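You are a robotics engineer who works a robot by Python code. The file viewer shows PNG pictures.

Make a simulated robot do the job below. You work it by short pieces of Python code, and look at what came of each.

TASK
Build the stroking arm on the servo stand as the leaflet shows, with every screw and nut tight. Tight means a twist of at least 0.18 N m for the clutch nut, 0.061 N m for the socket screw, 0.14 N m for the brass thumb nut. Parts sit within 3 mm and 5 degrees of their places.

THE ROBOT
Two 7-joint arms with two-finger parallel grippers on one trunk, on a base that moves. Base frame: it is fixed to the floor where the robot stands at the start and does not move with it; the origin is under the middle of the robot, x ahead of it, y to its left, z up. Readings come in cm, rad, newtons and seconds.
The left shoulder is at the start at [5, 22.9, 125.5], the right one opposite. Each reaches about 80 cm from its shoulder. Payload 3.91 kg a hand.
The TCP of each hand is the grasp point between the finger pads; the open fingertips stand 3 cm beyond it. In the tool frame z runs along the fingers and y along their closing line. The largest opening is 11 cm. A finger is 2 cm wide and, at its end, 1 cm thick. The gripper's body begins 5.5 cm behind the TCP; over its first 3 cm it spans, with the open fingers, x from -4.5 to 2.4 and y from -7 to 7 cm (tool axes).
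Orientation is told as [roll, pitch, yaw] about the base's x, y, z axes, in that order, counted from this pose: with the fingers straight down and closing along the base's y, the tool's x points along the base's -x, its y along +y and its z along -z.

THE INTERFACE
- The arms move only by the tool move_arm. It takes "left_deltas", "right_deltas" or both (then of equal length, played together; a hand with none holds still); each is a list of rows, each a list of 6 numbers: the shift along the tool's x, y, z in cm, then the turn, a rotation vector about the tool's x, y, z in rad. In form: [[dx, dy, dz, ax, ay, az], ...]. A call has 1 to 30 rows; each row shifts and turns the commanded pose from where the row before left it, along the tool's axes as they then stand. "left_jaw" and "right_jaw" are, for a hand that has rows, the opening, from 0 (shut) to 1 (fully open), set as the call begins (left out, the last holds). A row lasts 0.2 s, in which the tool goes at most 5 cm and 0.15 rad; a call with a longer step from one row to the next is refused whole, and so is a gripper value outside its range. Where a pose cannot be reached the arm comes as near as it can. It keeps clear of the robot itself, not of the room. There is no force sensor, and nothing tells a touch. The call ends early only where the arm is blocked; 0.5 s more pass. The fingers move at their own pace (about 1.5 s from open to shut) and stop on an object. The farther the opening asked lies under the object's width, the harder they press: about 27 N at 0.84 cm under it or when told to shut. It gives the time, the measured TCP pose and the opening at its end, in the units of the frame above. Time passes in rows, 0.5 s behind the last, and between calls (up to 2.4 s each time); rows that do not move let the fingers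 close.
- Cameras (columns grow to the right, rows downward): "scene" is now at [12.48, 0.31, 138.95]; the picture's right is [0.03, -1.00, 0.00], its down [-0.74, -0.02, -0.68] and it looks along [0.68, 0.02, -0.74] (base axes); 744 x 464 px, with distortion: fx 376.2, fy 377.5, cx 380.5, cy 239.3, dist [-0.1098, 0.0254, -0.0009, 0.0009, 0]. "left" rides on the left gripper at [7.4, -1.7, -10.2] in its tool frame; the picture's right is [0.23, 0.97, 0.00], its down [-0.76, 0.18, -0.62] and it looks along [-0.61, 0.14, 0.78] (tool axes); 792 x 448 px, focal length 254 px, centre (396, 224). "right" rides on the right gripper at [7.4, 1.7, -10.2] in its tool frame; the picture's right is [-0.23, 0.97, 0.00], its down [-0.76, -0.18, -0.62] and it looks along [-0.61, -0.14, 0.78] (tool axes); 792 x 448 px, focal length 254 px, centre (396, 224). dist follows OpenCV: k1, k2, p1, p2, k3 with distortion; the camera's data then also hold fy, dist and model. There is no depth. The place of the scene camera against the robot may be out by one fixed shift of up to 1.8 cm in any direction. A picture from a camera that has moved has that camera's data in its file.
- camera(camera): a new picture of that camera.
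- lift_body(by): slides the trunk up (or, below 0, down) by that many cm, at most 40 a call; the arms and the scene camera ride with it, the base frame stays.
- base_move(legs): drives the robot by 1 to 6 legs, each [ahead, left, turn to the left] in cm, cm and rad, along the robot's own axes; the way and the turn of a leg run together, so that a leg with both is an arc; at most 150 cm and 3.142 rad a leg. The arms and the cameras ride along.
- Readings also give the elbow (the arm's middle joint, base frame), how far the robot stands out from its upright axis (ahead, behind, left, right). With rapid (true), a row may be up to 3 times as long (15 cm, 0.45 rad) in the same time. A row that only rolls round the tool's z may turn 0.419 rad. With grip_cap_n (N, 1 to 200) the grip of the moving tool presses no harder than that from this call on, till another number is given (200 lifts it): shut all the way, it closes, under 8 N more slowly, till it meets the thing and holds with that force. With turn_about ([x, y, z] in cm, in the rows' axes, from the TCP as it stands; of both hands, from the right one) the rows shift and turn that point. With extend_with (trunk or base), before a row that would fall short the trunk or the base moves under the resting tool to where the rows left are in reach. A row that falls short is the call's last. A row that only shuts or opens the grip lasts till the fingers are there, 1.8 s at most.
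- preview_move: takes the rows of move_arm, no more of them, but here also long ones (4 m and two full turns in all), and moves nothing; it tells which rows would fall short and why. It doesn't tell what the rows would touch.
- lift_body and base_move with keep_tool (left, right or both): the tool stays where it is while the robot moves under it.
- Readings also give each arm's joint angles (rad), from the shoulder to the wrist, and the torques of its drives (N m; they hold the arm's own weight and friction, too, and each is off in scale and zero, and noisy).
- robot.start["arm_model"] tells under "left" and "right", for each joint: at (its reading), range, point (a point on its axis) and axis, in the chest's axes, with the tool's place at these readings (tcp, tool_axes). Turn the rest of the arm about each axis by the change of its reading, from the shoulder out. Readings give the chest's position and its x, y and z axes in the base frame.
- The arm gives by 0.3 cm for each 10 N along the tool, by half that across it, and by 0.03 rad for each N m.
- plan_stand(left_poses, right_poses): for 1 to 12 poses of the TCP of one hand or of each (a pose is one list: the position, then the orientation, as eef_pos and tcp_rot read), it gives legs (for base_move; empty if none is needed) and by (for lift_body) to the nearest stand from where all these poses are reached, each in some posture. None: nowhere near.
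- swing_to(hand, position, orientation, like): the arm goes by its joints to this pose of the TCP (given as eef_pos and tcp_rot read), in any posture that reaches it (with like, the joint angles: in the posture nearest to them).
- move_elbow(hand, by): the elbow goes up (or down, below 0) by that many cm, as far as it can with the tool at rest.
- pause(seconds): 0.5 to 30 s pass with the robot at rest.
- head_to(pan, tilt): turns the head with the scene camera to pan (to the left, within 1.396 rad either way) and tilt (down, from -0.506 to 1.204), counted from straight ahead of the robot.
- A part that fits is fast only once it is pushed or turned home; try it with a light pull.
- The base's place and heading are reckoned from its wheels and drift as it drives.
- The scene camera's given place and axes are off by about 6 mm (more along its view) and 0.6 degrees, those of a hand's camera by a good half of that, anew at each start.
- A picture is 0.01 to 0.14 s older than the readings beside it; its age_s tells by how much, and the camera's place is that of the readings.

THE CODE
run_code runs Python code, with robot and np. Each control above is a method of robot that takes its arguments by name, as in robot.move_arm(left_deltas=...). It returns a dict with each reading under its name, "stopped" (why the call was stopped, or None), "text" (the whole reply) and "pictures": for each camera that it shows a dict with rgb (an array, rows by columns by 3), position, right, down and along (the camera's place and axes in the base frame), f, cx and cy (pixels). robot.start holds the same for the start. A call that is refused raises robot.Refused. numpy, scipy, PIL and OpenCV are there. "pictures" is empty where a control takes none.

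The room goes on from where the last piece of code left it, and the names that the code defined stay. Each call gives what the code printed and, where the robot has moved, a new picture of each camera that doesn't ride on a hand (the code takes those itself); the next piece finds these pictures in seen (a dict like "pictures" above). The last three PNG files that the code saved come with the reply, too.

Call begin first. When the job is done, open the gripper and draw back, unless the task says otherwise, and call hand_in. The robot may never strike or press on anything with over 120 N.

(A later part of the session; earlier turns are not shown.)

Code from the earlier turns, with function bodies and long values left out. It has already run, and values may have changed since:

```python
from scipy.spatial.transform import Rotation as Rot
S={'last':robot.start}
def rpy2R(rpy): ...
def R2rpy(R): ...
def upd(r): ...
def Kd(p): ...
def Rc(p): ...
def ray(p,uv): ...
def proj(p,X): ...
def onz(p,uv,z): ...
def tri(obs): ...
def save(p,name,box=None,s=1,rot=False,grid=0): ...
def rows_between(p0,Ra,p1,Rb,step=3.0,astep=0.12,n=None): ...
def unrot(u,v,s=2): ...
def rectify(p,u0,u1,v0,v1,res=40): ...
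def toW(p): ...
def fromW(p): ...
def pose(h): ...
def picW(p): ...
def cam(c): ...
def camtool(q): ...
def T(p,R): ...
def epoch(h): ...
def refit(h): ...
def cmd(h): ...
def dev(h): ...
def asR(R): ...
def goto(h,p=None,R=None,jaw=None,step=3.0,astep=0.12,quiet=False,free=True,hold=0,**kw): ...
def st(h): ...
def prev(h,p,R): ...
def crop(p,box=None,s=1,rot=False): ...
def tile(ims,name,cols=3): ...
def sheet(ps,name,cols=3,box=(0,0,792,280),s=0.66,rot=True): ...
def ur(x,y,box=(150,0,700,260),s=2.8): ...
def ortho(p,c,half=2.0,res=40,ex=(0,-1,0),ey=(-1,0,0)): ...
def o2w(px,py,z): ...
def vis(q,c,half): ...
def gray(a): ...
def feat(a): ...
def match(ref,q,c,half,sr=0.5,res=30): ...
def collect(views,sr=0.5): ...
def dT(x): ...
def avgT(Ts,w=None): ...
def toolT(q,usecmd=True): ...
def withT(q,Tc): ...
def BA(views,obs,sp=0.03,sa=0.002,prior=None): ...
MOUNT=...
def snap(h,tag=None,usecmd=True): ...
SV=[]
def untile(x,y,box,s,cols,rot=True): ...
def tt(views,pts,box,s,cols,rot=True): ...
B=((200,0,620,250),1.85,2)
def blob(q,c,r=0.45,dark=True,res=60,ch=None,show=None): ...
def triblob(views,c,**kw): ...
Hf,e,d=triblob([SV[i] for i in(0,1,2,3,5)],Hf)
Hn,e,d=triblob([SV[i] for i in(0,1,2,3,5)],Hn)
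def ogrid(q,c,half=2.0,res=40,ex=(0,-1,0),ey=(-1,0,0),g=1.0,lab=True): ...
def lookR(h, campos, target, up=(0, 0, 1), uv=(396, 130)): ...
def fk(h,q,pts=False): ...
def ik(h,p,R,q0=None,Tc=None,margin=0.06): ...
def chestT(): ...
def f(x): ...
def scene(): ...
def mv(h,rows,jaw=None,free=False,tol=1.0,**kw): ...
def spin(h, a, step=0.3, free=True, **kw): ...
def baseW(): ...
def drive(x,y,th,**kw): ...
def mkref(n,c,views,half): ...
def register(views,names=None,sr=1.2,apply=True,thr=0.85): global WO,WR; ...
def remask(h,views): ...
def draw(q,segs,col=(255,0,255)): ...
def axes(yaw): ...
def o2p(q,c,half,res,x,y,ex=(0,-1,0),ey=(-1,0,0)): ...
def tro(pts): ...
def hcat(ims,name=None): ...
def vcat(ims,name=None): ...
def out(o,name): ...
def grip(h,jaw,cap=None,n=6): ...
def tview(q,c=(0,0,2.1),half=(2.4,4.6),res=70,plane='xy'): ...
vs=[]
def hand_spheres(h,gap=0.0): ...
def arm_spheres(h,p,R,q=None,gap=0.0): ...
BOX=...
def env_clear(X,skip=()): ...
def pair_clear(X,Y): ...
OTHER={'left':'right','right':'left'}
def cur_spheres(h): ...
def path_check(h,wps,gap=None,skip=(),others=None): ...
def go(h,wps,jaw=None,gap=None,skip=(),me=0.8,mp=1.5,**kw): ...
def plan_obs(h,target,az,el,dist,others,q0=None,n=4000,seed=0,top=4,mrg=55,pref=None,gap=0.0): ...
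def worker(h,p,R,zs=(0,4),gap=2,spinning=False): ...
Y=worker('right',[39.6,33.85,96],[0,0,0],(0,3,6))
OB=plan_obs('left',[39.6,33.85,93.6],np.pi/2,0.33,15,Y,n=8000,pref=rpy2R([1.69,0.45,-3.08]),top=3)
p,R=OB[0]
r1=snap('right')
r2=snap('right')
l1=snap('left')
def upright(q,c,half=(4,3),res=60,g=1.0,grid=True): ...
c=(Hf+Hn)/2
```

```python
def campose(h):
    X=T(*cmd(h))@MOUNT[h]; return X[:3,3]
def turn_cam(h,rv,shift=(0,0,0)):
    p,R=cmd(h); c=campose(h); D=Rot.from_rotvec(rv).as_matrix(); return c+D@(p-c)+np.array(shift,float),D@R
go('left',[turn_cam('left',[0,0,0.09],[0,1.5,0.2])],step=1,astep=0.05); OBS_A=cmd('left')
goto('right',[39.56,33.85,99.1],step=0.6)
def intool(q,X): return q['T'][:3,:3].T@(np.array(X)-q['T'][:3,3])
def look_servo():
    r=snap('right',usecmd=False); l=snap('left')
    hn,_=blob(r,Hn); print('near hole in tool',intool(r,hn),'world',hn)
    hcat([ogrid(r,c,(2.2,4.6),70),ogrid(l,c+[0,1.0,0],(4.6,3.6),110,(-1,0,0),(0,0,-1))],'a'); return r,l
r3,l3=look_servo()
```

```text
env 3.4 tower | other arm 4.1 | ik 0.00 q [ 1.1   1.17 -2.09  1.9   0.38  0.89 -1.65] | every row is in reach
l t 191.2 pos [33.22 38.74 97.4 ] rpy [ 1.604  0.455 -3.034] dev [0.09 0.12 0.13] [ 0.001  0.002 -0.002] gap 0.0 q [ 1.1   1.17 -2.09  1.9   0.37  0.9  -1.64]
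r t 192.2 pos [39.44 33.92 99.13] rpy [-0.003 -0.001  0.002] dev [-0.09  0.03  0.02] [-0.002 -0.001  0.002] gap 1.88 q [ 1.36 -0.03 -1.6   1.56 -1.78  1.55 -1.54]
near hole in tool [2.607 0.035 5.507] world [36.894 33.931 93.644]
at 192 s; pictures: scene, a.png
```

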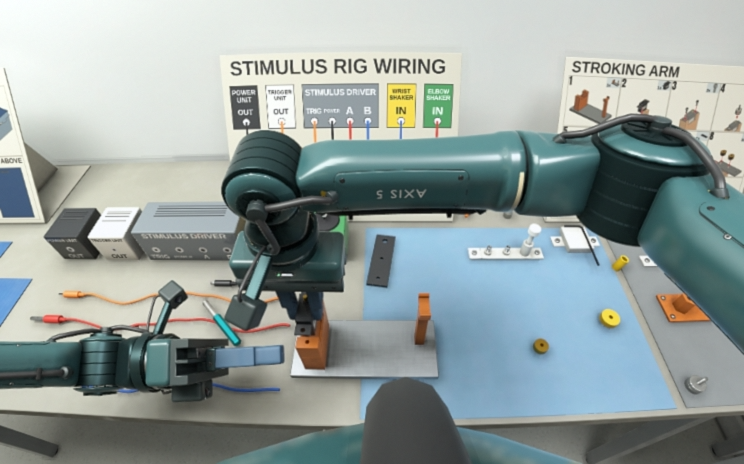

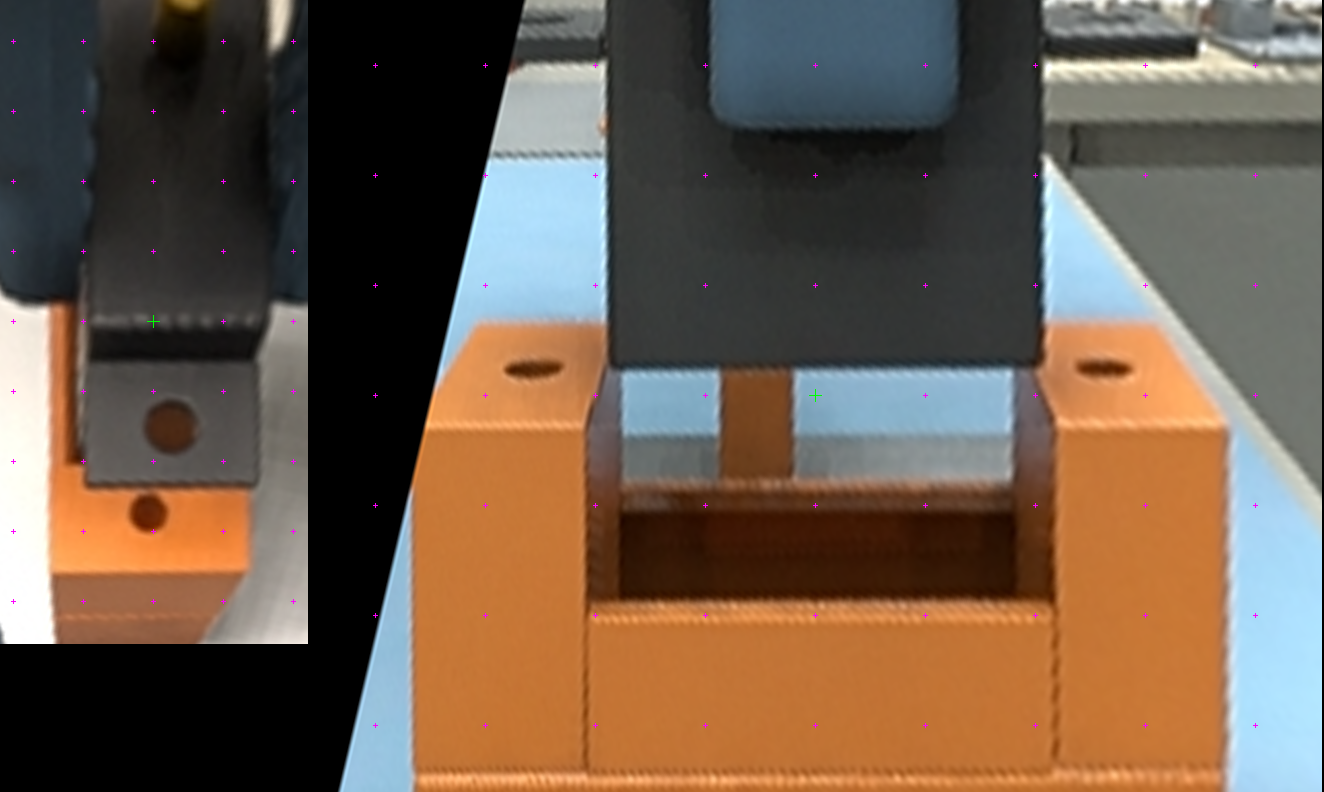

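```python
def tq(h): return np.array(S['last'][h+'_joint torques'])
for z in (98.5,97.6,97.1,96.7,96.3):
    goto('right',[39.60,33.85,z],step=0.25,free=False,quiet=True); d,a=dev('right'); print(z,d,a,tq('right'))
    if d[2]>0.22: print('contact'); break
r3,l3=look_servo()
```

```text
98.5 [-0.13   0.091  0.02 ] [-0.002 -0.001  0.002] [11.63 -1.1   8.5   1.18 -0.03  0.22  0.  ]
97.6 [-0.038  0.088 -0.06 ] [-0.002 -0.001  0.002] [11.45 -0.02  8.2   1.55 -0.06  0.18  0.03]
97.1 [-0.115  0.063  0.04 ] [-0.002 -0.001  0.002] [11.51 -0.68  8.52  1.78 -0.07  0.19 -0.05]
96.7 [-0.041  0.047 -0.19 ] [-0.002 -0.001  0.002] [11.43 -1.01  8.27  1.61 -0.08  0.12 -0.02]
96.3 [-0.036  0.078 -0.09 ] [-0.002 -0.001  0.002] [11.6  -0.76  8.4   1.71 -0.11  0.2  -0.03]
near hole in tool [ 2.505 -0.034  2.607] world [37.051 33.9   93.644]
at 197 s; pictures: scene, a.png
```

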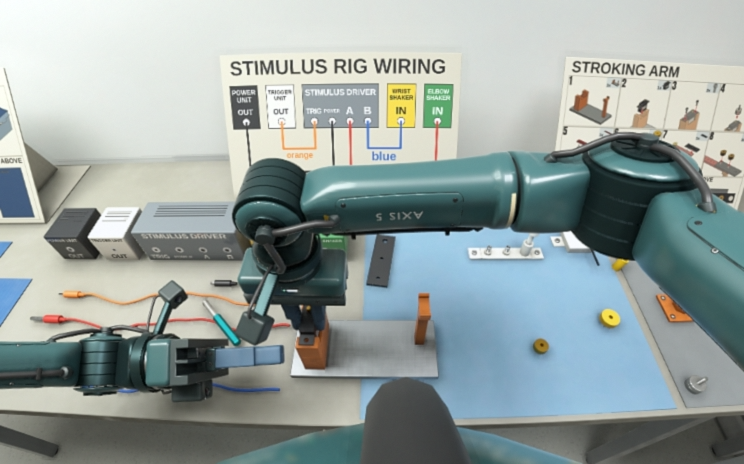

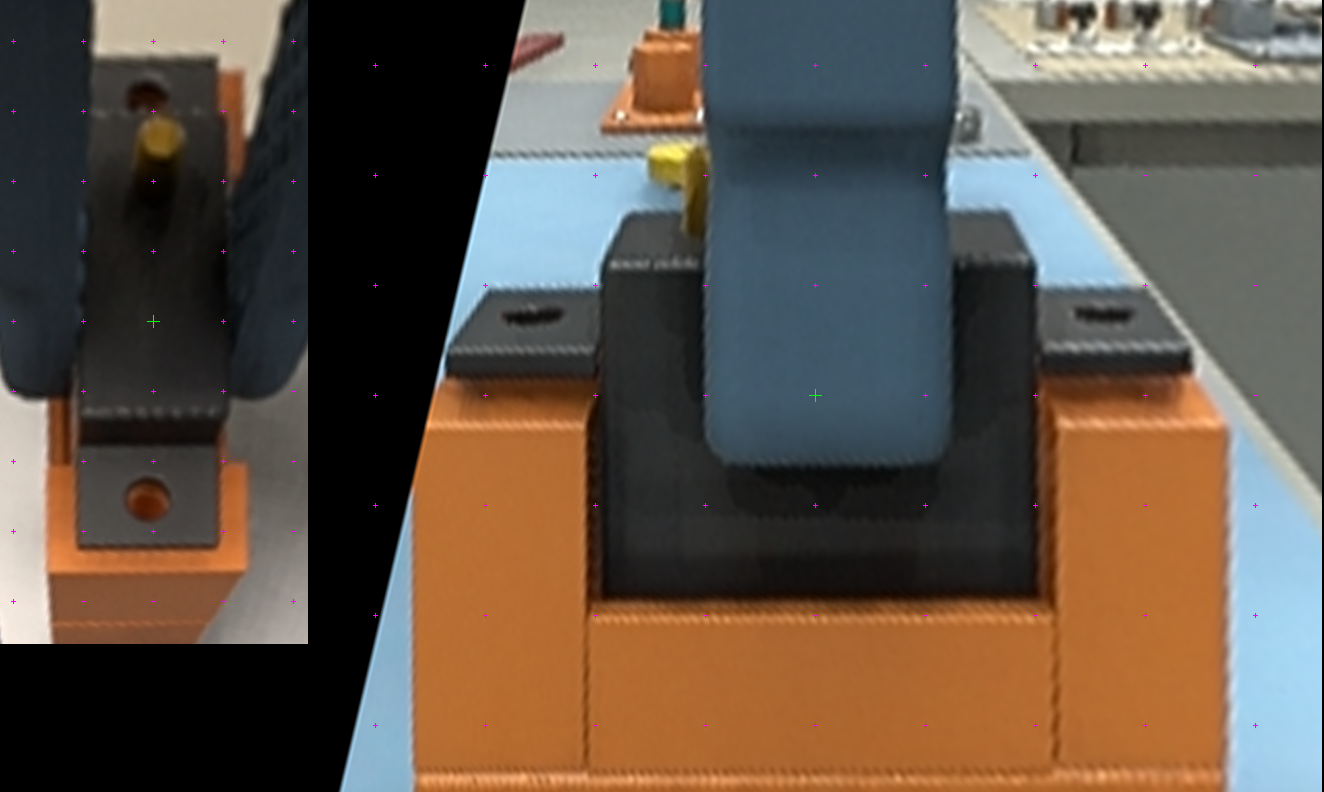

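```python
for z in (96.05,95.9,95.75,95.6):
    goto('right',[39.60,33.85,z],step=0.15,free=False,quiet=True); d,a=dev('right'); print(z,d,a,tq('right'))
    if d[2]>0.25: print('contact'); break
l_a=snap('left')
goto('right',[39.60,33.85,95.9],step=0.15,free=False,quiet=True)
grip('right',0.35)
goto('right',[39.6,33.85,100],step=1); goto('right',[43,33.85,102],step=1.5); r4=snap('right'); l4=snap('left')
hcat([ogrid(r4,c+[0,0,0.15],(2.2,4.6),80),vcat([ogrid(l,c+[0,1.0,0.3],(4.6,1.9),100,(-1,0,0),(0,0,-1)) for l in(l_a,l4)])],'a')
```

```text
96.05 [-0.062  0.053 -0.11 ] [-0.002 -0.001  0.002] [10.89 -1.08  7.67  1.38 -0.23  0.13  0.04]
95.9 [-0.072  0.051  0.03 ] [-0.003 -0.004  0.002] [ 9.99 -1.11  6.88  0.72 -0.03  0.06 -0.04]
95.75 [-0.072  0.051  0.18 ] [-0.003 -0.004  0.002] [ 9.34 -0.89  6.15  0.61 -0.13 -0.1  -0.09]
95.6 [-0.064  0.063  0.33 ] [-0.003 -0.004  0.002] [ 8.61 -0.94  6.22  0.41  0.   -0.11 -0.07]
contact
r t 201.5 pos [39.47 33.84 95.97] rpy [-0.002  0.    -0.   ] dev [-0.13 -0.01  0.07] [-0.001  0.    -0.   ] gap 3.79 q [ 1.31 -0.04 -1.65  1.53 -1.83  1.5  -1.56]
r t 203.0 pos [ 39.42  33.84 100.04] rpy [-0.002  0.    -0.   ] dev [-0.16 -0.01  0.03] [-0.001  0.    -0.001] gap 3.79 q [ 1.38 -0.03 -1.59  1.57 -1.76  1.56 -1.54]
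r t 204.0 pos [ 43.1   33.84 102.  ] rpy [-0.002  0.002 -0.   ] dev [ 0.08 -0.01  0.  ] [-0.001  0.002 -0.   ] gap 3.79 q [ 1.42 -0.04 -1.55  1.46 -1.72  1.58 -1.65]
at 204 s; pictures: scene, a.png
```

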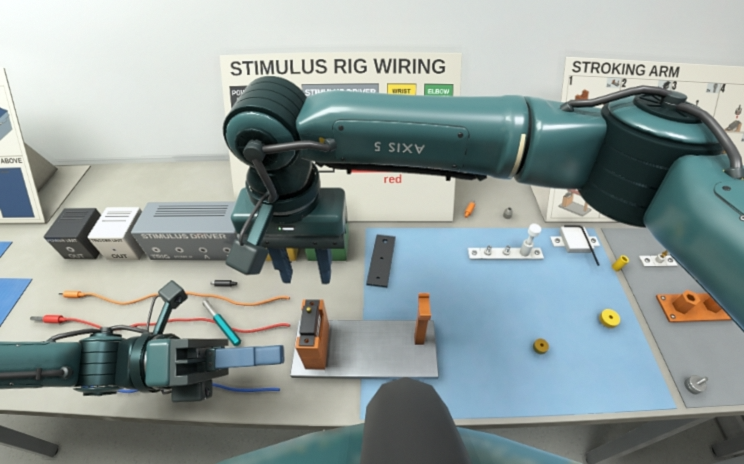

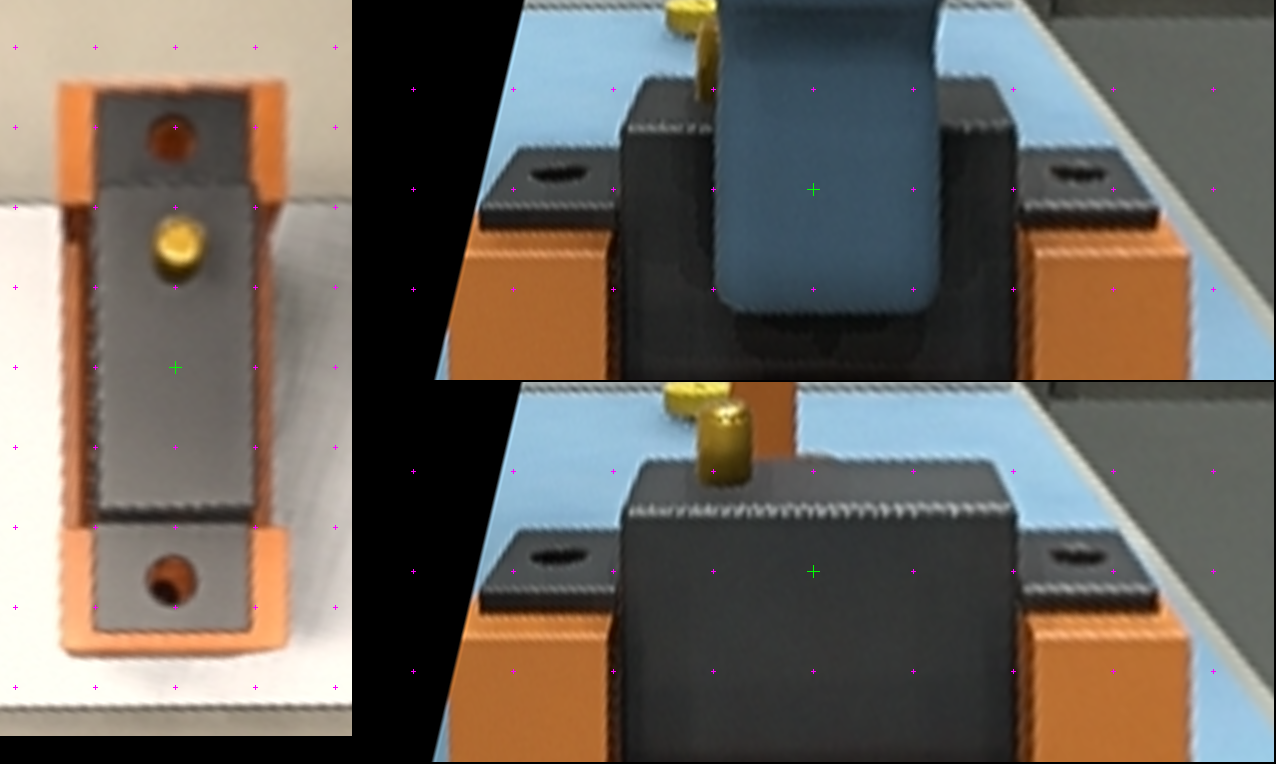

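```python
go('right',[([44,22,105],[0,0,0]),([56,6,100],[0,0,0])],jaw=0.5)
K1=[]
for p,r in [([59.5,4.5,95],[0,-0.1,0]),([57,4,96],[0,-0.75,0]),([58,3,97],[0,0,-1.57])]:
    go('right',[(p,r)],step=1.5,me=0.5); K1.append(snap('right'))
s1=np.array([58.2,4.9,86.8]);s2=np.array([58.3,1.5,86.8]); m=(s1+s2)/2
vcat([hcat([ogrid(q,m,(3,1.5),85) for q in K1]),hcat([upright(q,m if i<2 else s1,(3,1.8),85) for i,q in enumerate(K1)])],'a')
```

```text
env 4.8 post | other arm 8.3 | ik 0.00 q [ 1.4   0.6  -1.53  1.44 -1.7   1.5  -2.3 ] | every row is in reach
r t 207.4 pos [55.77  5.98 99.89] rpy [-0.002  0.002  0.002] dev [-0.21 -0.02 -0.09] [-0.002  0.001  0.002] gap 5.51 q [ 1.4   0.6  -1.53  1.44 -1.7   1.5  -2.3 ]
env 0.7 brush | other arm 31.7 | ik 0.00 q [ 1.33  0.57 -1.56  1.3  -1.81  1.33 -2.38] | every row is in reach
r t 208.9 pos [59.34  4.53 94.9 ] rpy [ 0.001 -0.096  0.002] dev [-0.14  0.03 -0.07] [0.001 0.003 0.002] gap 5.51 q [ 1.32  0.57 -1.56  1.3  -1.81  1.33 -2.38]
env 0.7 brush | other arm 28.8 | ik 0.00 q [ 1.16  0.84 -1.58  1.87 -2.68  1.08 -1.79] | every row is in reach
r t 210.6 pos [56.86  4.08 95.96] rpy [-0.002 -0.75   0.001] dev [-0.12  0.07 -0.03] [-0.002 -0.    -0.   ] gap 5.51 q [ 1.19  0.84 -1.62  1.88 -2.68  1.07 -1.77]
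env 1.0 brush | other arm 25.8 | ik 0.00 q [ 1.17  0.57 -1.22  1.31 -1.93  1.6  -0.9 ] | every row is in reach
r t 214.0 pos [57.93  3.03 96.88] rpy [-0.001  0.001 -1.568] dev [-0.06  0.03 -0.1 ] [0.001 0.001 0.002] gap 5.51 q [ 1.16  0.57 -1.21  1.31 -1.93  1.6  -0.9 ]
at 214 s; pictures: scene, a.png
```

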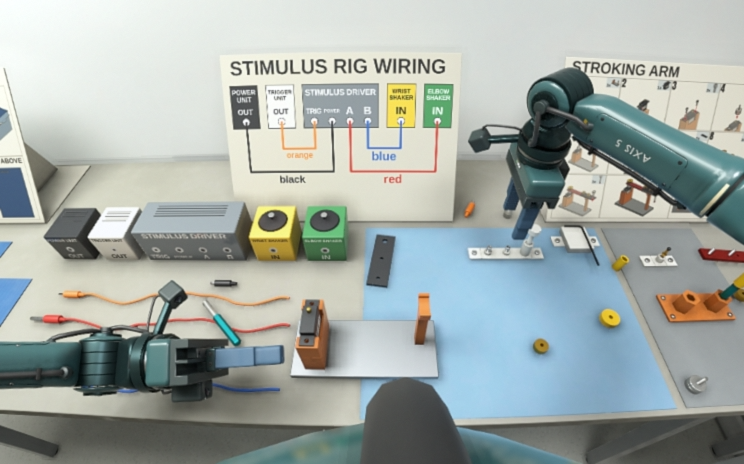

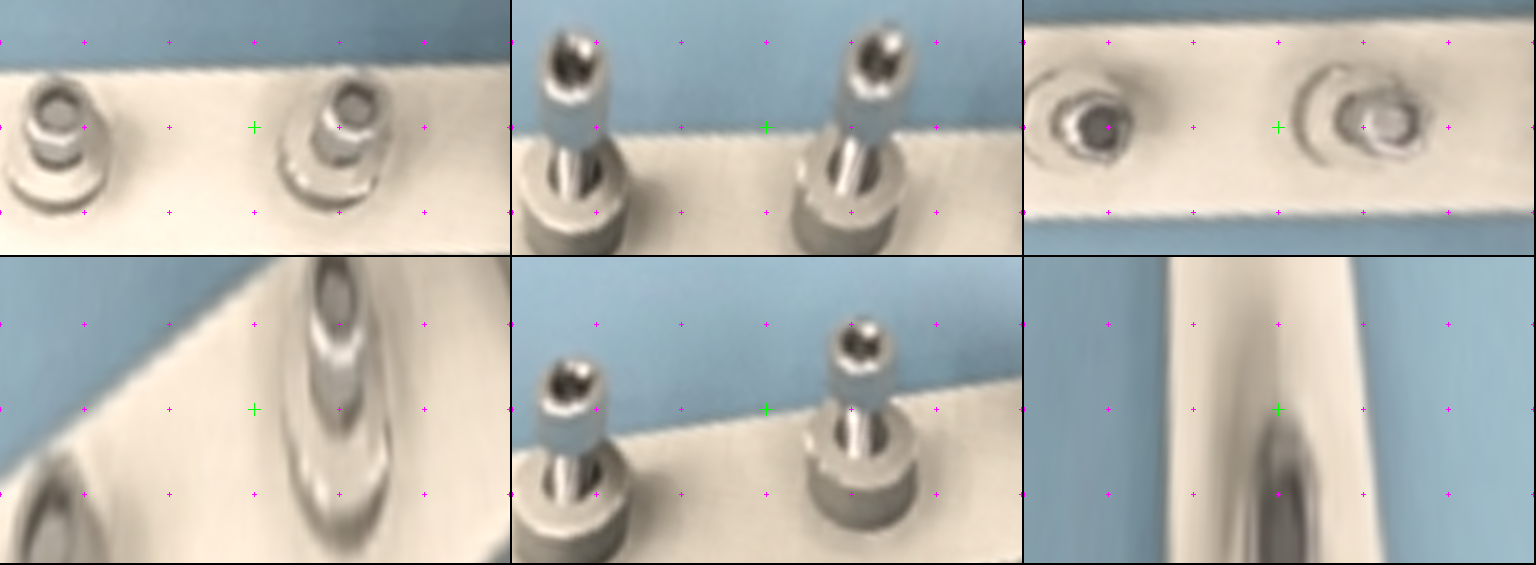

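```python
def tri_o(views,c,half,res,pts,ex=(0,-1,0),ey=(-1,0,0)):
    w=int(round(2*(half if np.isscalar(half) else half[0])*res))+2
    return tri([(views[int(x//w)],proj(views[int(x//w)],o2p(None,c,half,res,x%w,y,ex,ey))) for x,y in pts])
a=(K1,m,(3,1.5),85)
s1,e=tri_o(*a,[(59,107),(573,64),(1098,128)]);print(s1,e)
s2,e=tri_o(*a,[(354,104),(880,57),(1392,121)]);print(s2,e)
print(tri_o(*a,[(58,156),(575,174)]),tri_o(*a,[(333,154),(852,171),(1352,116)]))
vcat([hcat([ogrid(q,s,0.8,150,g=0.5) for q in K1]+[upright(K1[1],s-[0,0,0.7],(0.8,1.2),100,g=0.5)]) for s in(s1,s2)],'a')
```

```text
[58.258  5.484 87.386] [0.031, 0.012, 0.019]
[58.325  2.095 87.368] [0.063, 0.06, 0.024]
(array([58.02 ,  5.48 , 86.513]), [0.026, 0.026]) (array([58.281,  2.105, 86.227]), [0.129, 0.084, 0.072])
at 214 s; pictures: a.png
```

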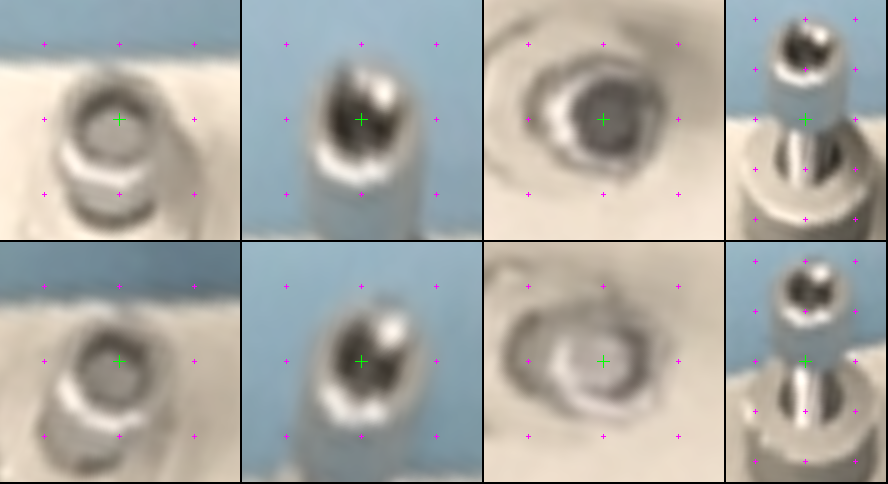

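```python
def jac(h):
    q=np.array(S['last'][h+'_joint angles']); X0=fk(h,q); J=np.zeros((6,7)); Rch=chestT()[:3,:3]
    for i in range(7):
        d=q.copy();d[i]+=1e-4; X=fk(h,d); J[:3,i]=Rch@(X[:3,3]-X0[:3,3])/1e-4/100; J[3:,i]=Rch@Rot.from_matrix(X[:3,:3]@X0[:3,:3].T).as_rotvec()/1e-4
    return J
TW=np.array([.15,.4,.2,.2,.07,.05,.04])
def fz(h,t0):
    # upward force on the tool (N), from torque change
    j=jac(h)[2]/TW; return float(-(j@((tq(h)-t0)/TW))/(j@j))
def descend(h,zend,step=0.1,fmax=4.0,xy=None,dmax=0.3,verbose=True,R=None,t0=None):
    p,_=cmd(h); xy=p[:2] if xy is None else xy; z=p[2]; log=[]; ts=[]
    while z>zend+1e-6:
        z=max(zend,z-step); goto(h,[xy[0],xy[1],z],R,free=False,quiet=True); d,a=dev(h)
        if t0 is None or (len(ts)<2 and len(ts)>0): ts.append(tq(h)); t0=np.mean(ts,0)
        f=fz(h,t0); log.append((round(z,2),round(float(pose(h)[0][2]),2),round(f,1)))
        if f>fmax or d[2]>dmax: break
    if verbose: print('descend',[tuple(map(float,l)) for l in log])
    return log
go('right',[([52,6,96],[0,0,0])],jaw=0)
goto('right',[52,6,89.0],step=1.5); goto('right',[52,6,88.7],step=.2)
descend('right',87.6,step=0.08,fmax=5)
goto('right',[52,6,93],step=1,jaw=0.16)
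```

```text
env 3.7 brush | other arm 27.9 | ik 0.00 q [ 1.18  0.66 -1.36  1.6  -1.88  1.54 -2.23] | every row is in reach
r t 217.3 pos [51.92  6.02 95.89] rpy [-0.004 -0.001 -0.   ] dev [-0.07  0.02 -0.1 ] [-0.004 -0.001  0.   ] gap 0.01 q [ 1.19  0.66 -1.37  1.6  -1.87  1.54 -2.22]
r t 218.6 pos [51.81  6.07 88.89] rpy [-0.002  0.001 -0.002] dev [-0.16  0.07 -0.1 ] [-0.002  0.001 -0.002] gap 0.01 q [ 1.09  0.62 -1.43  1.5  -1.95  1.4  -2.26]
r t 219.3 pos [52.    5.97 88.76] rpy [-0.002  0.001 -0.002] dev [-0.   -0.02  0.05] [-0.002  0.001 -0.002] gap 0.01 q [ 1.08  0.62 -1.43  1.48 -1.96  1.4  -2.26]
descend [(88.63, 88.55, -0.0), (88.55, 88.59, 0.5), (88.47, 88.51, 0.5), (88.39, 88.37, -0.0), (88.31, 88.36, -0.1), (88.23, 88.23, 0.6), (88.15, 88.23, 2.1), (88.07, 88.23, 4.0), (87.99, 88.23, 2.8), (87.91, 88.23, 5.8)]
r t 225.0 pos [52.02  5.96 93.02] rpy [-0.001 -0.001 -0.001] dev [ 0.02 -0.04  0.02] [-0.001 -0.001 -0.001] gap 1.78 q [ 1.14  0.65 -1.38  1.57 -1.91  1.49 -2.24]
at 225 s; pictures: scene
```

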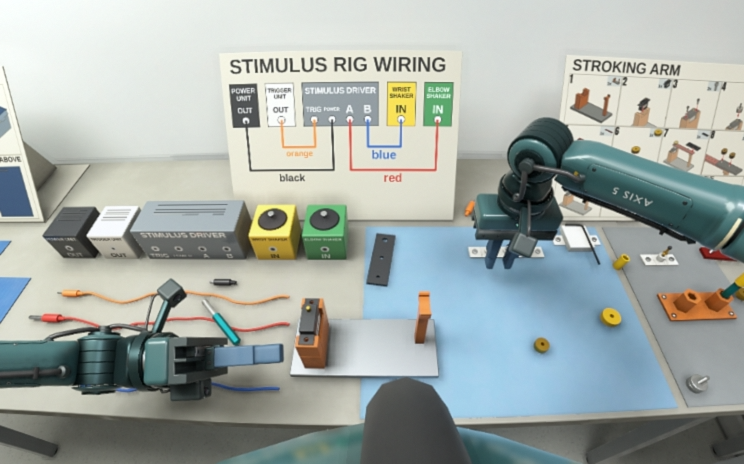

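```python
goto('right',[58.26,5.48,92.5],[0,0,0],step=1.5); qa=snap('right')
goto('right',[58.26,5.48,89.87],step=0.5); qb=snap('right')
print(intool(qa,s1),intool(qb,s1))
hcat([ogrid(qa,s1,1.6,120,g=0.5),ogrid(qb,s1,1.6,120,g=0.5),tview(qb,(0,0,2.5),(1.6,1.6),120)],'a')
```

```text
r t 226.3 pos [58.23  5.49 92.41] rpy [-0.001  0.001 -0.001] dev [-0.03  0.01 -0.08] [-0.001  0.001 -0.001] gap 1.78 q [ 1.19  0.5  -1.38  1.23 -1.88  1.46 -2.43]
r t 227.9 pos [58.22  5.55 89.83] rpy [-0.001 -0.001 -0.001] dev [-0.04  0.06 -0.04] [-0.001 -0.001 -0.001] gap 1.78 q [ 1.15  0.48 -1.4   1.18 -1.91  1.41 -2.45]
[-0.033 -0.024  5.076] [-0.063 -0.052  2.451]
at 228 s; pictures: scene, a.png
```

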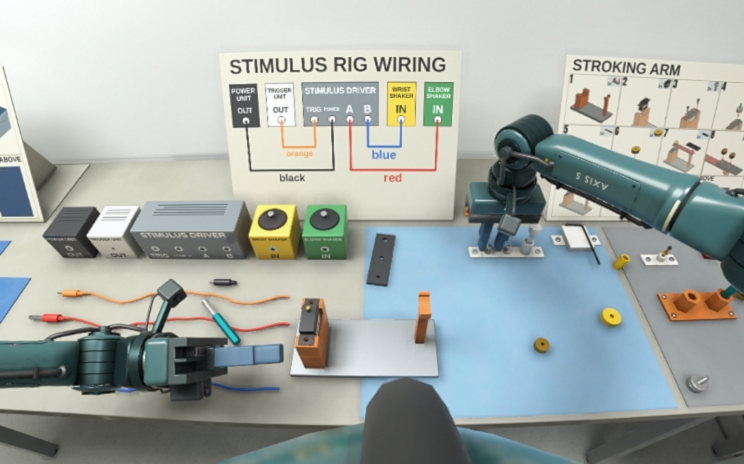

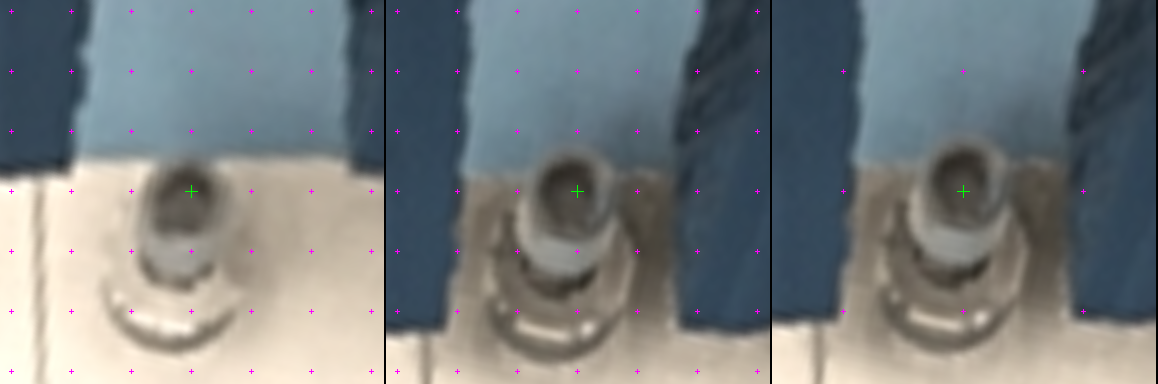

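```python
grip('right',0); qc=snap('right')
goto('right',[58.26,5.48,92.5],step=0.5); qd=snap('right')
go('right',[([56,8,104],[0,0,0]),([40,30,104],[0,0,0])])
go('right',[([Hn[0],33.87,99],[0,0,0])],step=1.5,me=0.3,skip=('tower',))
def both(cw,zl=0.8,half=(1.6,2.0),res=130,name='a',extra=()):
    r=snap('right',usecmd=False); l=snap('left'); cw=np.array(cw,float)
    hcat([ogrid(r,cw,half,res,g=0.5),upright(l,cw+[0,0,zl],half,res,g=0.5)]+list(extra),name); return r,l
Hn_top=np.array([Hn[0],33.87,93.86]); Hf_top=np.array([Hf[0],33.88,93.86])
r5,l5=both(Hn_top,1.0,extra=[tview(qc,(0,0,2.5),(1.2,2),130),tview(qd,(0,0,2.5),(1.2,2),130)])
```

```text
r t 229.7 pos [58.22  5.55 89.83] rpy [-0.001 -0.001 -0.001] dev [-0.04  0.06 -0.04] [-0.001 -0.001 -0.001] gap 0.7 q [ 1.15  0.48 -1.4   1.18 -1.91  1.41 -2.45]
r t 231.3 pos [58.26  5.43 92.36] rpy [-0.001 -0.001 -0.001] dev [-0.   -0.04 -0.13] [-0.001 -0.001 -0.001] gap 0.7 q [ 1.19  0.51 -1.38  1.23 -1.88  1.46 -2.43]
env 4.7 brush | other arm 7.5 | ik 0.00 q [ 1.31  0.08 -1.39  1.7  -1.82  1.76 -1.56] | every row is in reach
r t 235.1 pos [ 39.95  30.01 103.93] rpy [ 0.003 -0.001 -0.003] dev [-0.04  0.01 -0.06] [ 0.003 -0.001 -0.003] gap 0.7 q [ 1.35  0.09 -1.43  1.71 -1.78  1.72 -1.55]
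env 6.0 chest | other arm 1.6 | ik 0.00 q [ 1.27 -0.03 -1.53  1.65 -1.87  1.65 -1.48] | every row is in reach
r t 236.5 pos [36.85 33.79 99.07] rpy [ 0.003 -0.001 -0.003] dev [-0.01 -0.07  0.06] [ 0.003 -0.001 -0.003] gap 0.7 q [ 1.27 -0.03 -1.53  1.66 -1.87  1.64 -1.47]
at 236 s; pictures: scene, a.png
```

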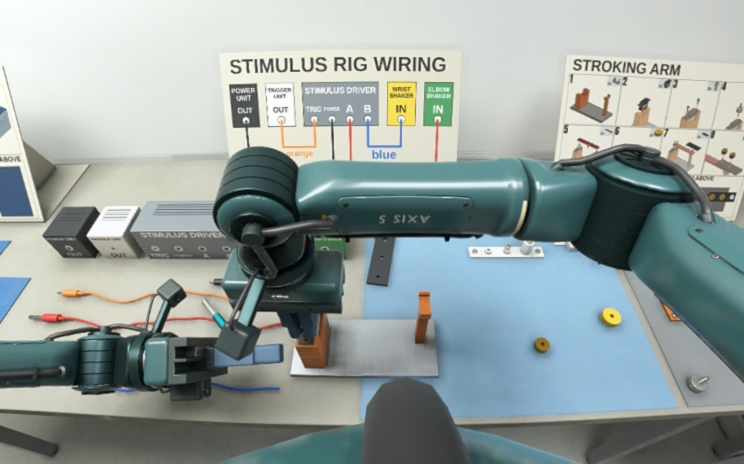

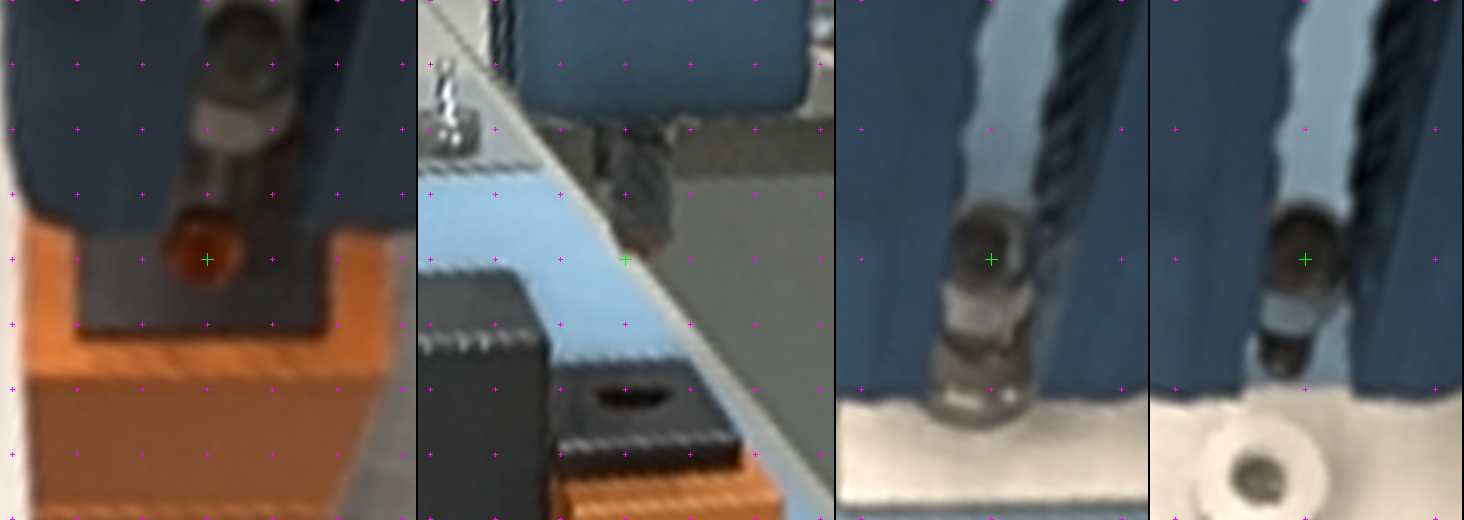

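```python
Ysp=np.vstack([worker('right',[Hn[0],33.87,97.3],[0,0,0],(0,2),0.8,True),worker('right',[Hf[0],33.87,97.3],[0,0,0],(0,2),0.8,True)])
p,R=cmd('left'); ql=np.array(S['last']['left_joint angles'])
for sh in([0,0,0],[0,3,0],[0,5,0],[0,3,-1],[0,4,-1.5],[0,5,-1.5],[0,6,-1]):
    sp=arm_spheres('left',p+sh,R,ik('left',p+sh,R)[0],0); print(sh,round(pair_clear(sp,Ysp),2),env_clear(sp))
```

```text
worker q [ 1.25 -0.03 -1.56  1.63 -1.89  1.61 -1.49] 6.676851662899547e-06
worker q [ 1.27 -0.04 -1.53  1.45 -1.87  1.58 -1.66] 6.072748082269234e-05
[0, 0, 0] 1.04 (np.float64(3.4001996406662003), 'tower')
[0, 3, 0] 3.31 (np.float64(3.8752912737294), 'cables')
[0, 5, 0] 4.64 (np.float64(3.8752912737294), 'cables')
[0, 3, -1] 3.54 (np.float64(2.8752912737294), 'cables')
[0, 4, -1.5] 4.5 (np.float64(2.3752912737294), 'cables')
[0, 5, -1.5] 5.37 (np.float64(2.3752912737294), 'cables')
[0, 6, -1] 5.93 (np.float64(2.8752912737294), 'cables')
at 236 s; pictures: none, as the robot has not moved
```

```python
goto('left',p+[0,3,-0.3],R,step=1); OBS_A=cmd('left')
goto('right',[36.93,33.89,98.25],step=0.3)
r5,l5=both(Hn_top,0.6,half=(1.6,1.6),res=150)
hb,_=blob(r5,Hn_top,r=0.42,ch=(-1,0,1.0)); print(intool(r5,hb),hb)
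```

```text
l t 237.8 pos [33.12 41.72 97.07] rpy [ 1.604  0.455 -3.034] dev [-0.    0.08  0.09] [ 0.001  0.002 -0.002] gap 0.0 q [ 1.11  1.23 -2.1   1.86  0.32  0.98 -1.59]
r t 238.7 pos [36.96 33.9  98.27] rpy [ 0.005 -0.001 -0.003] dev [0.03 0.01 0.02] [ 0.005 -0.001 -0.003] gap 0.7 q [ 1.26 -0.03 -1.54  1.65 -1.88  1.63 -1.48]
[0.116 0.025 4.443] [36.757 33.945 93.86 ]
at 239 s; pictures: scene, a.png
```

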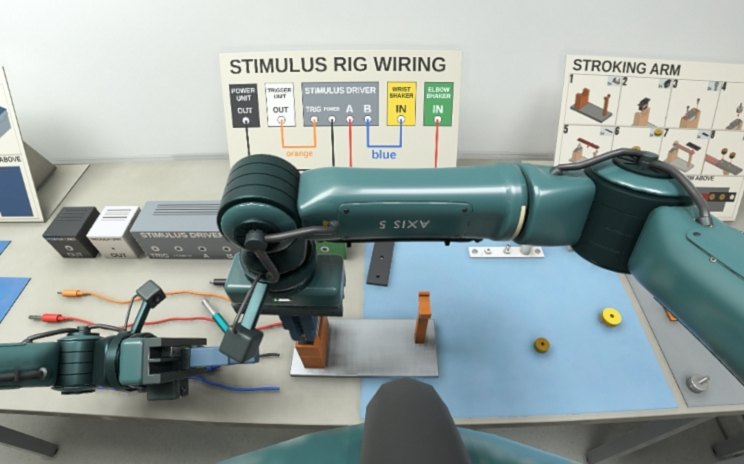

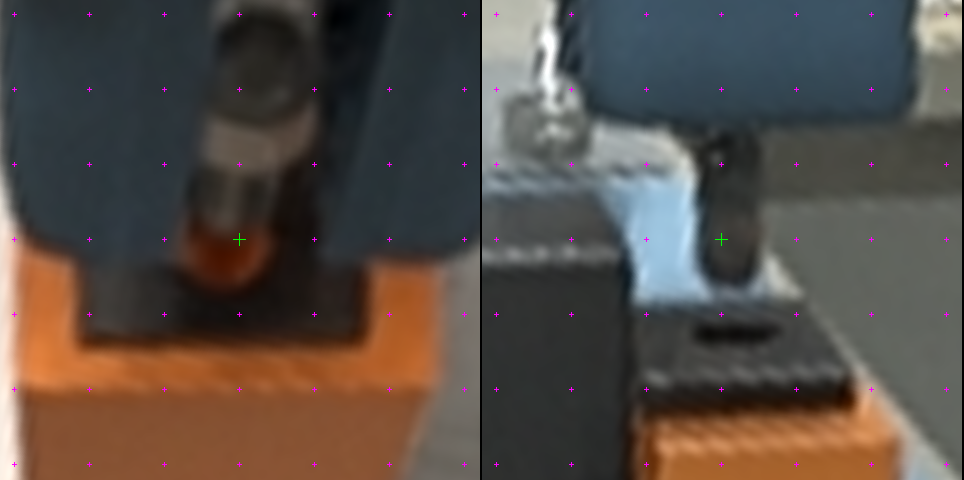

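```python
goto('right',[36.89,33.90,98.2],step=0.3,free=False)
descend('right',97.45,step=0.08,fmax=3.0)
r6,l6=both(Hn_top,0.6,half=(1.6,1.6),res=150)
```

```text
r t 239.2 pos [36.85 33.89 98.16] rpy [ 0.005 -0.001 -0.003] dev [-0.04 -0.01 -0.04] [ 0.005 -0.001 -0.003] gap 0.7 q [ 1.26 -0.03 -1.54  1.65 -1.88  1.63 -1.48]
descend [(98.12, 98.16, -0.0), (98.04, 98.17, -0.3), (97.96, 98.0, 0.7), (97.88, 98.0, 0.2), (97.8, 97.96, 1.2), (97.72, 97.81, 0.6), (97.64, 97.71, 0.5), (97.56, 97.7, 0.8), (97.48, 97.6, 2.7), (97.45, 97.6, 3.0)]
at 243 s; pictures: scene, a.png
```

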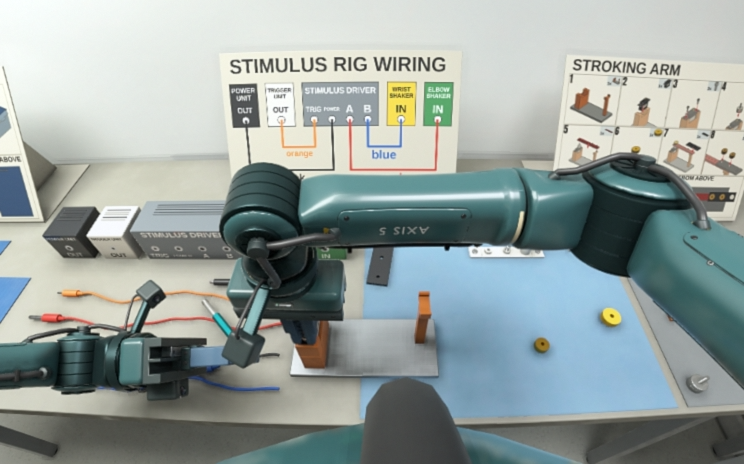

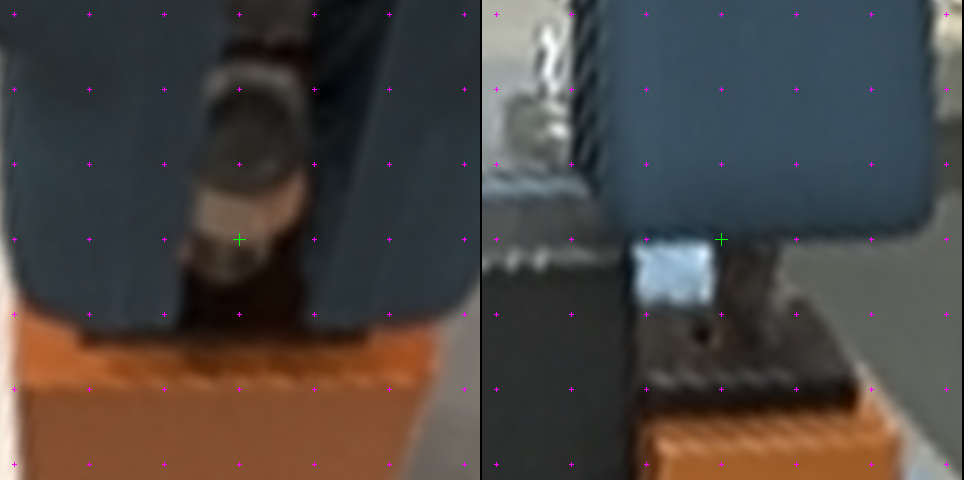

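```python
goto('right',[36.93,33.90,97.62],step=0.3,free=False)
grip('right',0.1,n=4)
r6,l6=both(Hn_top,0.6,half=(1.6,1.6),res=150)
```

```text
r t 243.9 pos [36.8  33.87 97.76] rpy [ 0.005 -0.001 -0.001] dev [-0.13 -0.03  0.14] [ 0.005 -0.001 -0.001] gap 0.7 q [ 1.25 -0.03 -1.55  1.65 -1.89  1.62 -1.48]
r t 245.1 pos [36.81 33.88 97.78] rpy [ 0.005 -0.001 -0.003] dev [-0.12 -0.02  0.16] [ 0.005 -0.001 -0.003] gap 1.07 q [ 1.25 -0.03 -1.55  1.65 -1.89  1.62 -1.48]
at 245 s; pictures: scene, a.png
```

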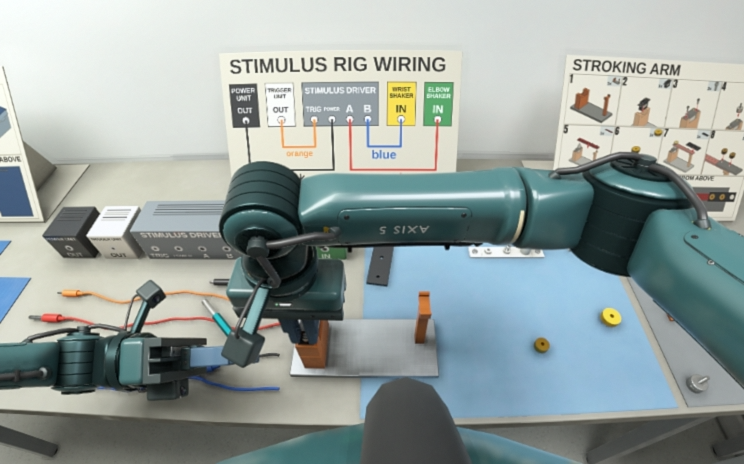

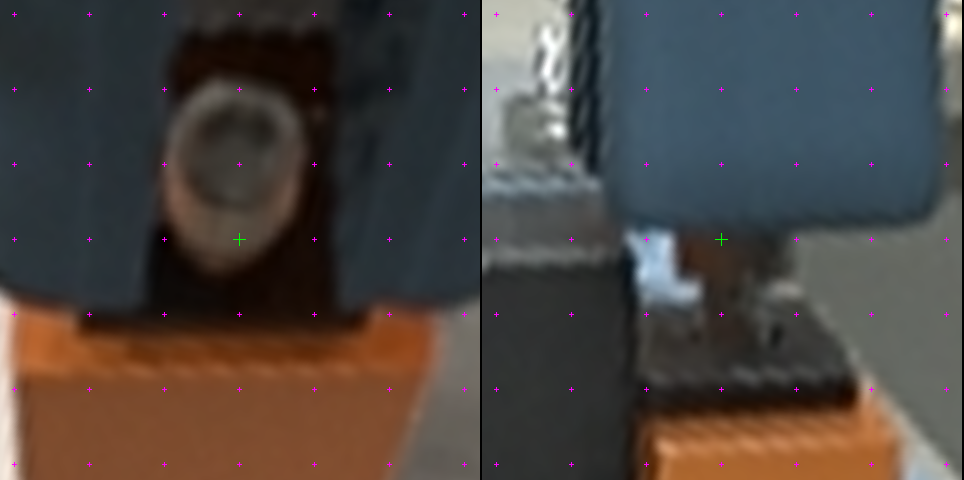

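```python
grip('right',0.17,n=2)
goto('right',[36.9,33.9,101],step=1)
go('right',[([41,30,104],[0,0,0])]); 
go('right',[([55,8,102],[0,0,-0.8]),([58.32,2.1,96],[0,0,-1.57]),([58.32,2.1,92.5],[0,0,-1.57])],step=2.5,me=0.4); qa=snap('right')
hcat([ogrid(qa,s2,(3,2),100,g=0.5),crop(scene(),(470,190,570,280),4.4)],'a')
```

```text
r t 245.9 pos [36.81 33.88 97.78] rpy [ 0.005 -0.001 -0.001] dev [-0.12 -0.02  0.16] [ 0.005 -0.001 -0.001] gap 1.91 q [ 1.25 -0.03 -1.55  1.65 -1.89  1.62 -1.48]
r t 247.1 pos [ 36.84  33.85 100.99] rpy [ 0.005 -0.001 -0.003] dev [-0.05 -0.05 -0.01] [ 0.004 -0.001 -0.003] gap 1.91 q [ 1.31 -0.03 -1.5   1.67 -1.83  1.67 -1.46]
env 5.2 tower | other arm 5.7 | ik 0.00 q [ 1.36  0.09 -1.44  1.67 -1.77  1.7  -1.59] | every row is in reach
r t 248.2 pos [ 40.91  29.96 104.07] rpy [ 0.005 -0.001 -0.001] dev [-0.09 -0.04  0.06] [ 0.005 -0.001 -0.001] gap 1.91 q [ 1.36  0.09 -1.44  1.68 -1.76  1.7  -1.58]
env 1.0 brush | other arm 12.6 | ik 0.00 q [ 1.17  0.57 -1.35  1.23 -1.88  1.46 -0.93] | every row is in reach
r t 253.4 pos [58.18  2.04 92.33] rpy [-0.004  0.004 -1.569] dev [-0.13 -0.05 -0.16] [0.004 0.004 0.001] gap 1.91 q [ 1.16  0.58 -1.34  1.24 -1.89  1.46 -0.93]
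at 253 s; pictures: scene, a.png
```

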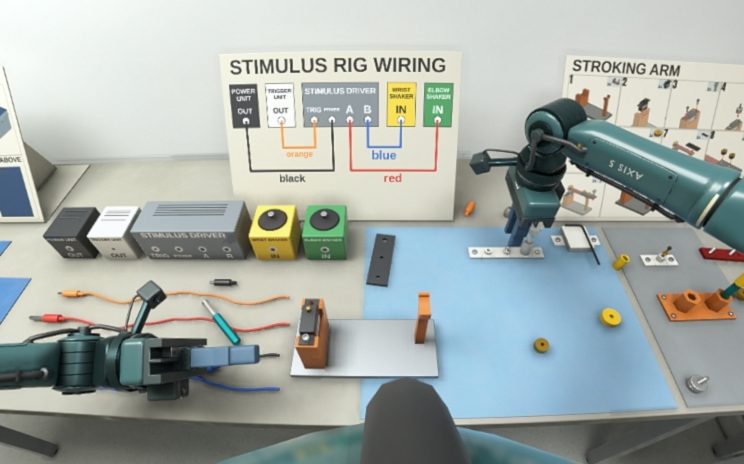

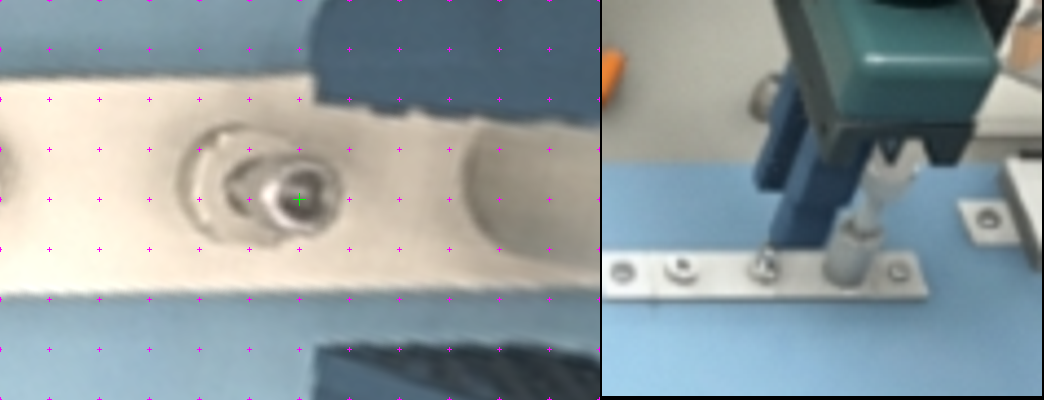

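```python
goto('right',[58.40,2.08,89.87],step=0.5); qb=snap('right')
grip('right',0)
goto('right',[58.40,2.08,92.5],step=0.5); qd=snap('right')
go('right',[([58,2.5,97],[0,0,-1.57]),([54,10,104],[0,0,-2.3]),([45,28,104],[0,0,-3.14]),([42.4,33.89,101],[0,0,-3.14])],me=0.4)
goto('right',[42.40,33.89,98.4],step=0.6)
r5,l5=both(Hf_top,0.6,half=(1.6,1.6),res=140,extra=[tview(qb,(0,0,2.5),(1.2,1.6),130),tview(qd,(0,0,2.5),(1.2,1.6),130)])
```

```text
r t 255.0 pos [58.35  2.18 89.9 ] rpy [-0.003  0.006 -1.567] dev [-0.05  0.09  0.03] [0.006 0.003 0.003] gap 1.91 q [ 1.13  0.55 -1.35  1.18 -1.91  1.41 -0.96]
r t 256.6 pos [58.34  2.19 89.87] rpy [-0.003 -0.001 -1.568] dev [-0.06  0.11  0.  ] [-0.001  0.003  0.002] gap 0.73 q [ 1.13  0.55 -1.35  1.18 -1.91  1.42 -0.95]
r t 258.3 pos [58.24  2.01 92.64] rpy [-0.004  0.    -1.57 ] dev [-0.15 -0.06  0.14] [-0.     0.004 -0.   ] gap 0.73 q [ 1.17  0.57 -1.34  1.23 -1.89  1.47 -0.93]
env 1.2 brush | other arm 8.0 | ik 0.00 q [ 1.17 -0.07 -1.31  1.48 -2.01  1.8   1.44] | every row is in reach
r t 263.7 pos [ 42.43  33.89 101.06] rpy [0.002 0.004 3.141] dev [ 0.03 -0.    0.06] [-0.002 -0.004 -0.002] gap 0.73 q [ 1.27 -0.05 -1.42  1.48 -1.89  1.7   1.48]
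r t 265.0 pos [42.33 33.93 98.56] rpy [ 0.     0.002 -3.137] dev [-0.07  0.04  0.16] [-0.    -0.002  0.003] gap 0.73 q [ 1.24 -0.04 -1.46  1.46 -1.92  1.66  1.47]
at 265 s; pictures: scene, a.png
```

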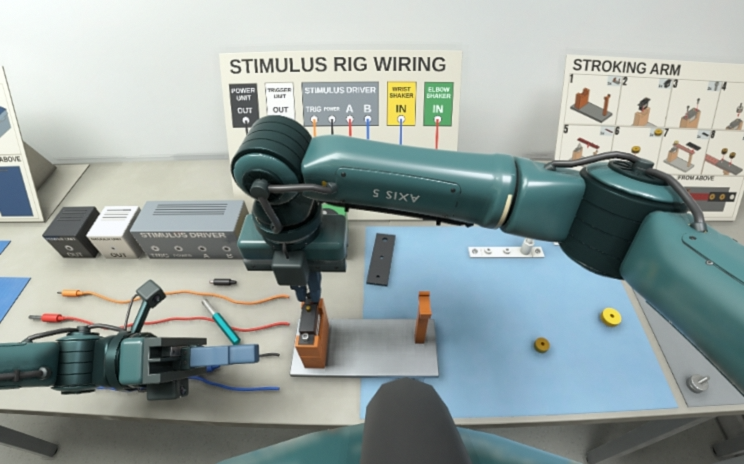

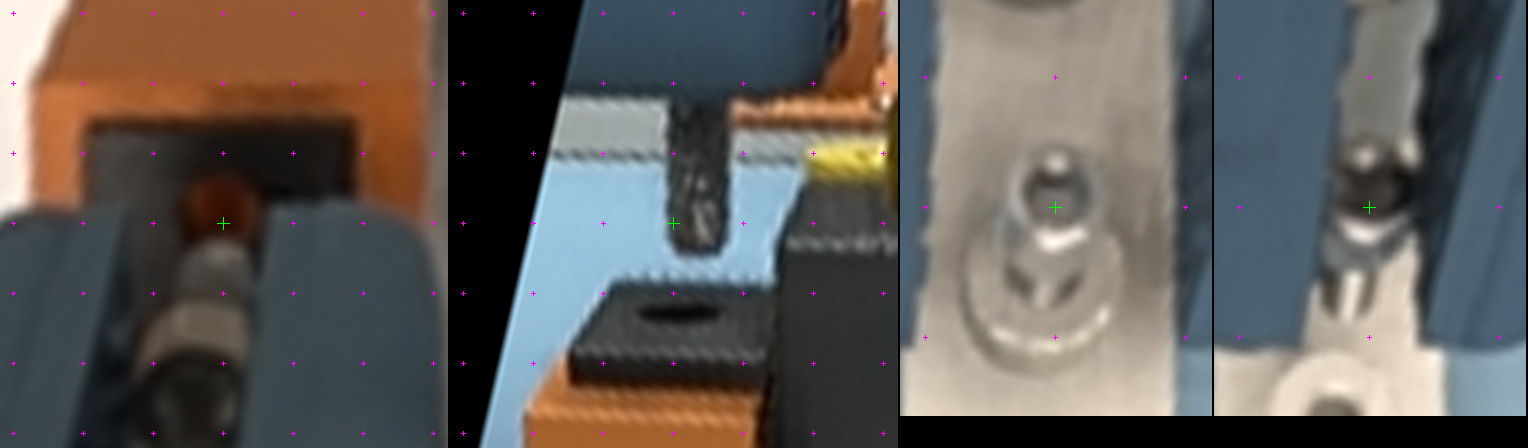

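```python
goto('right',[42.53,33.89,98.15],step=0.3,free=False)
r5,l5=both(Hf_top,0.6,half=(1.4,1.2),res=150)
```

```text
r t 265.7 pos [42.32 33.86 98.07] rpy [ 0.     0.002 -3.137] dev [-0.21 -0.03 -0.08] [-0.    -0.002  0.003] gap 0.73 q [ 1.23 -0.04 -1.46  1.46 -1.92  1.65  1.47]
at 266 s; pictures: scene, a.png
```

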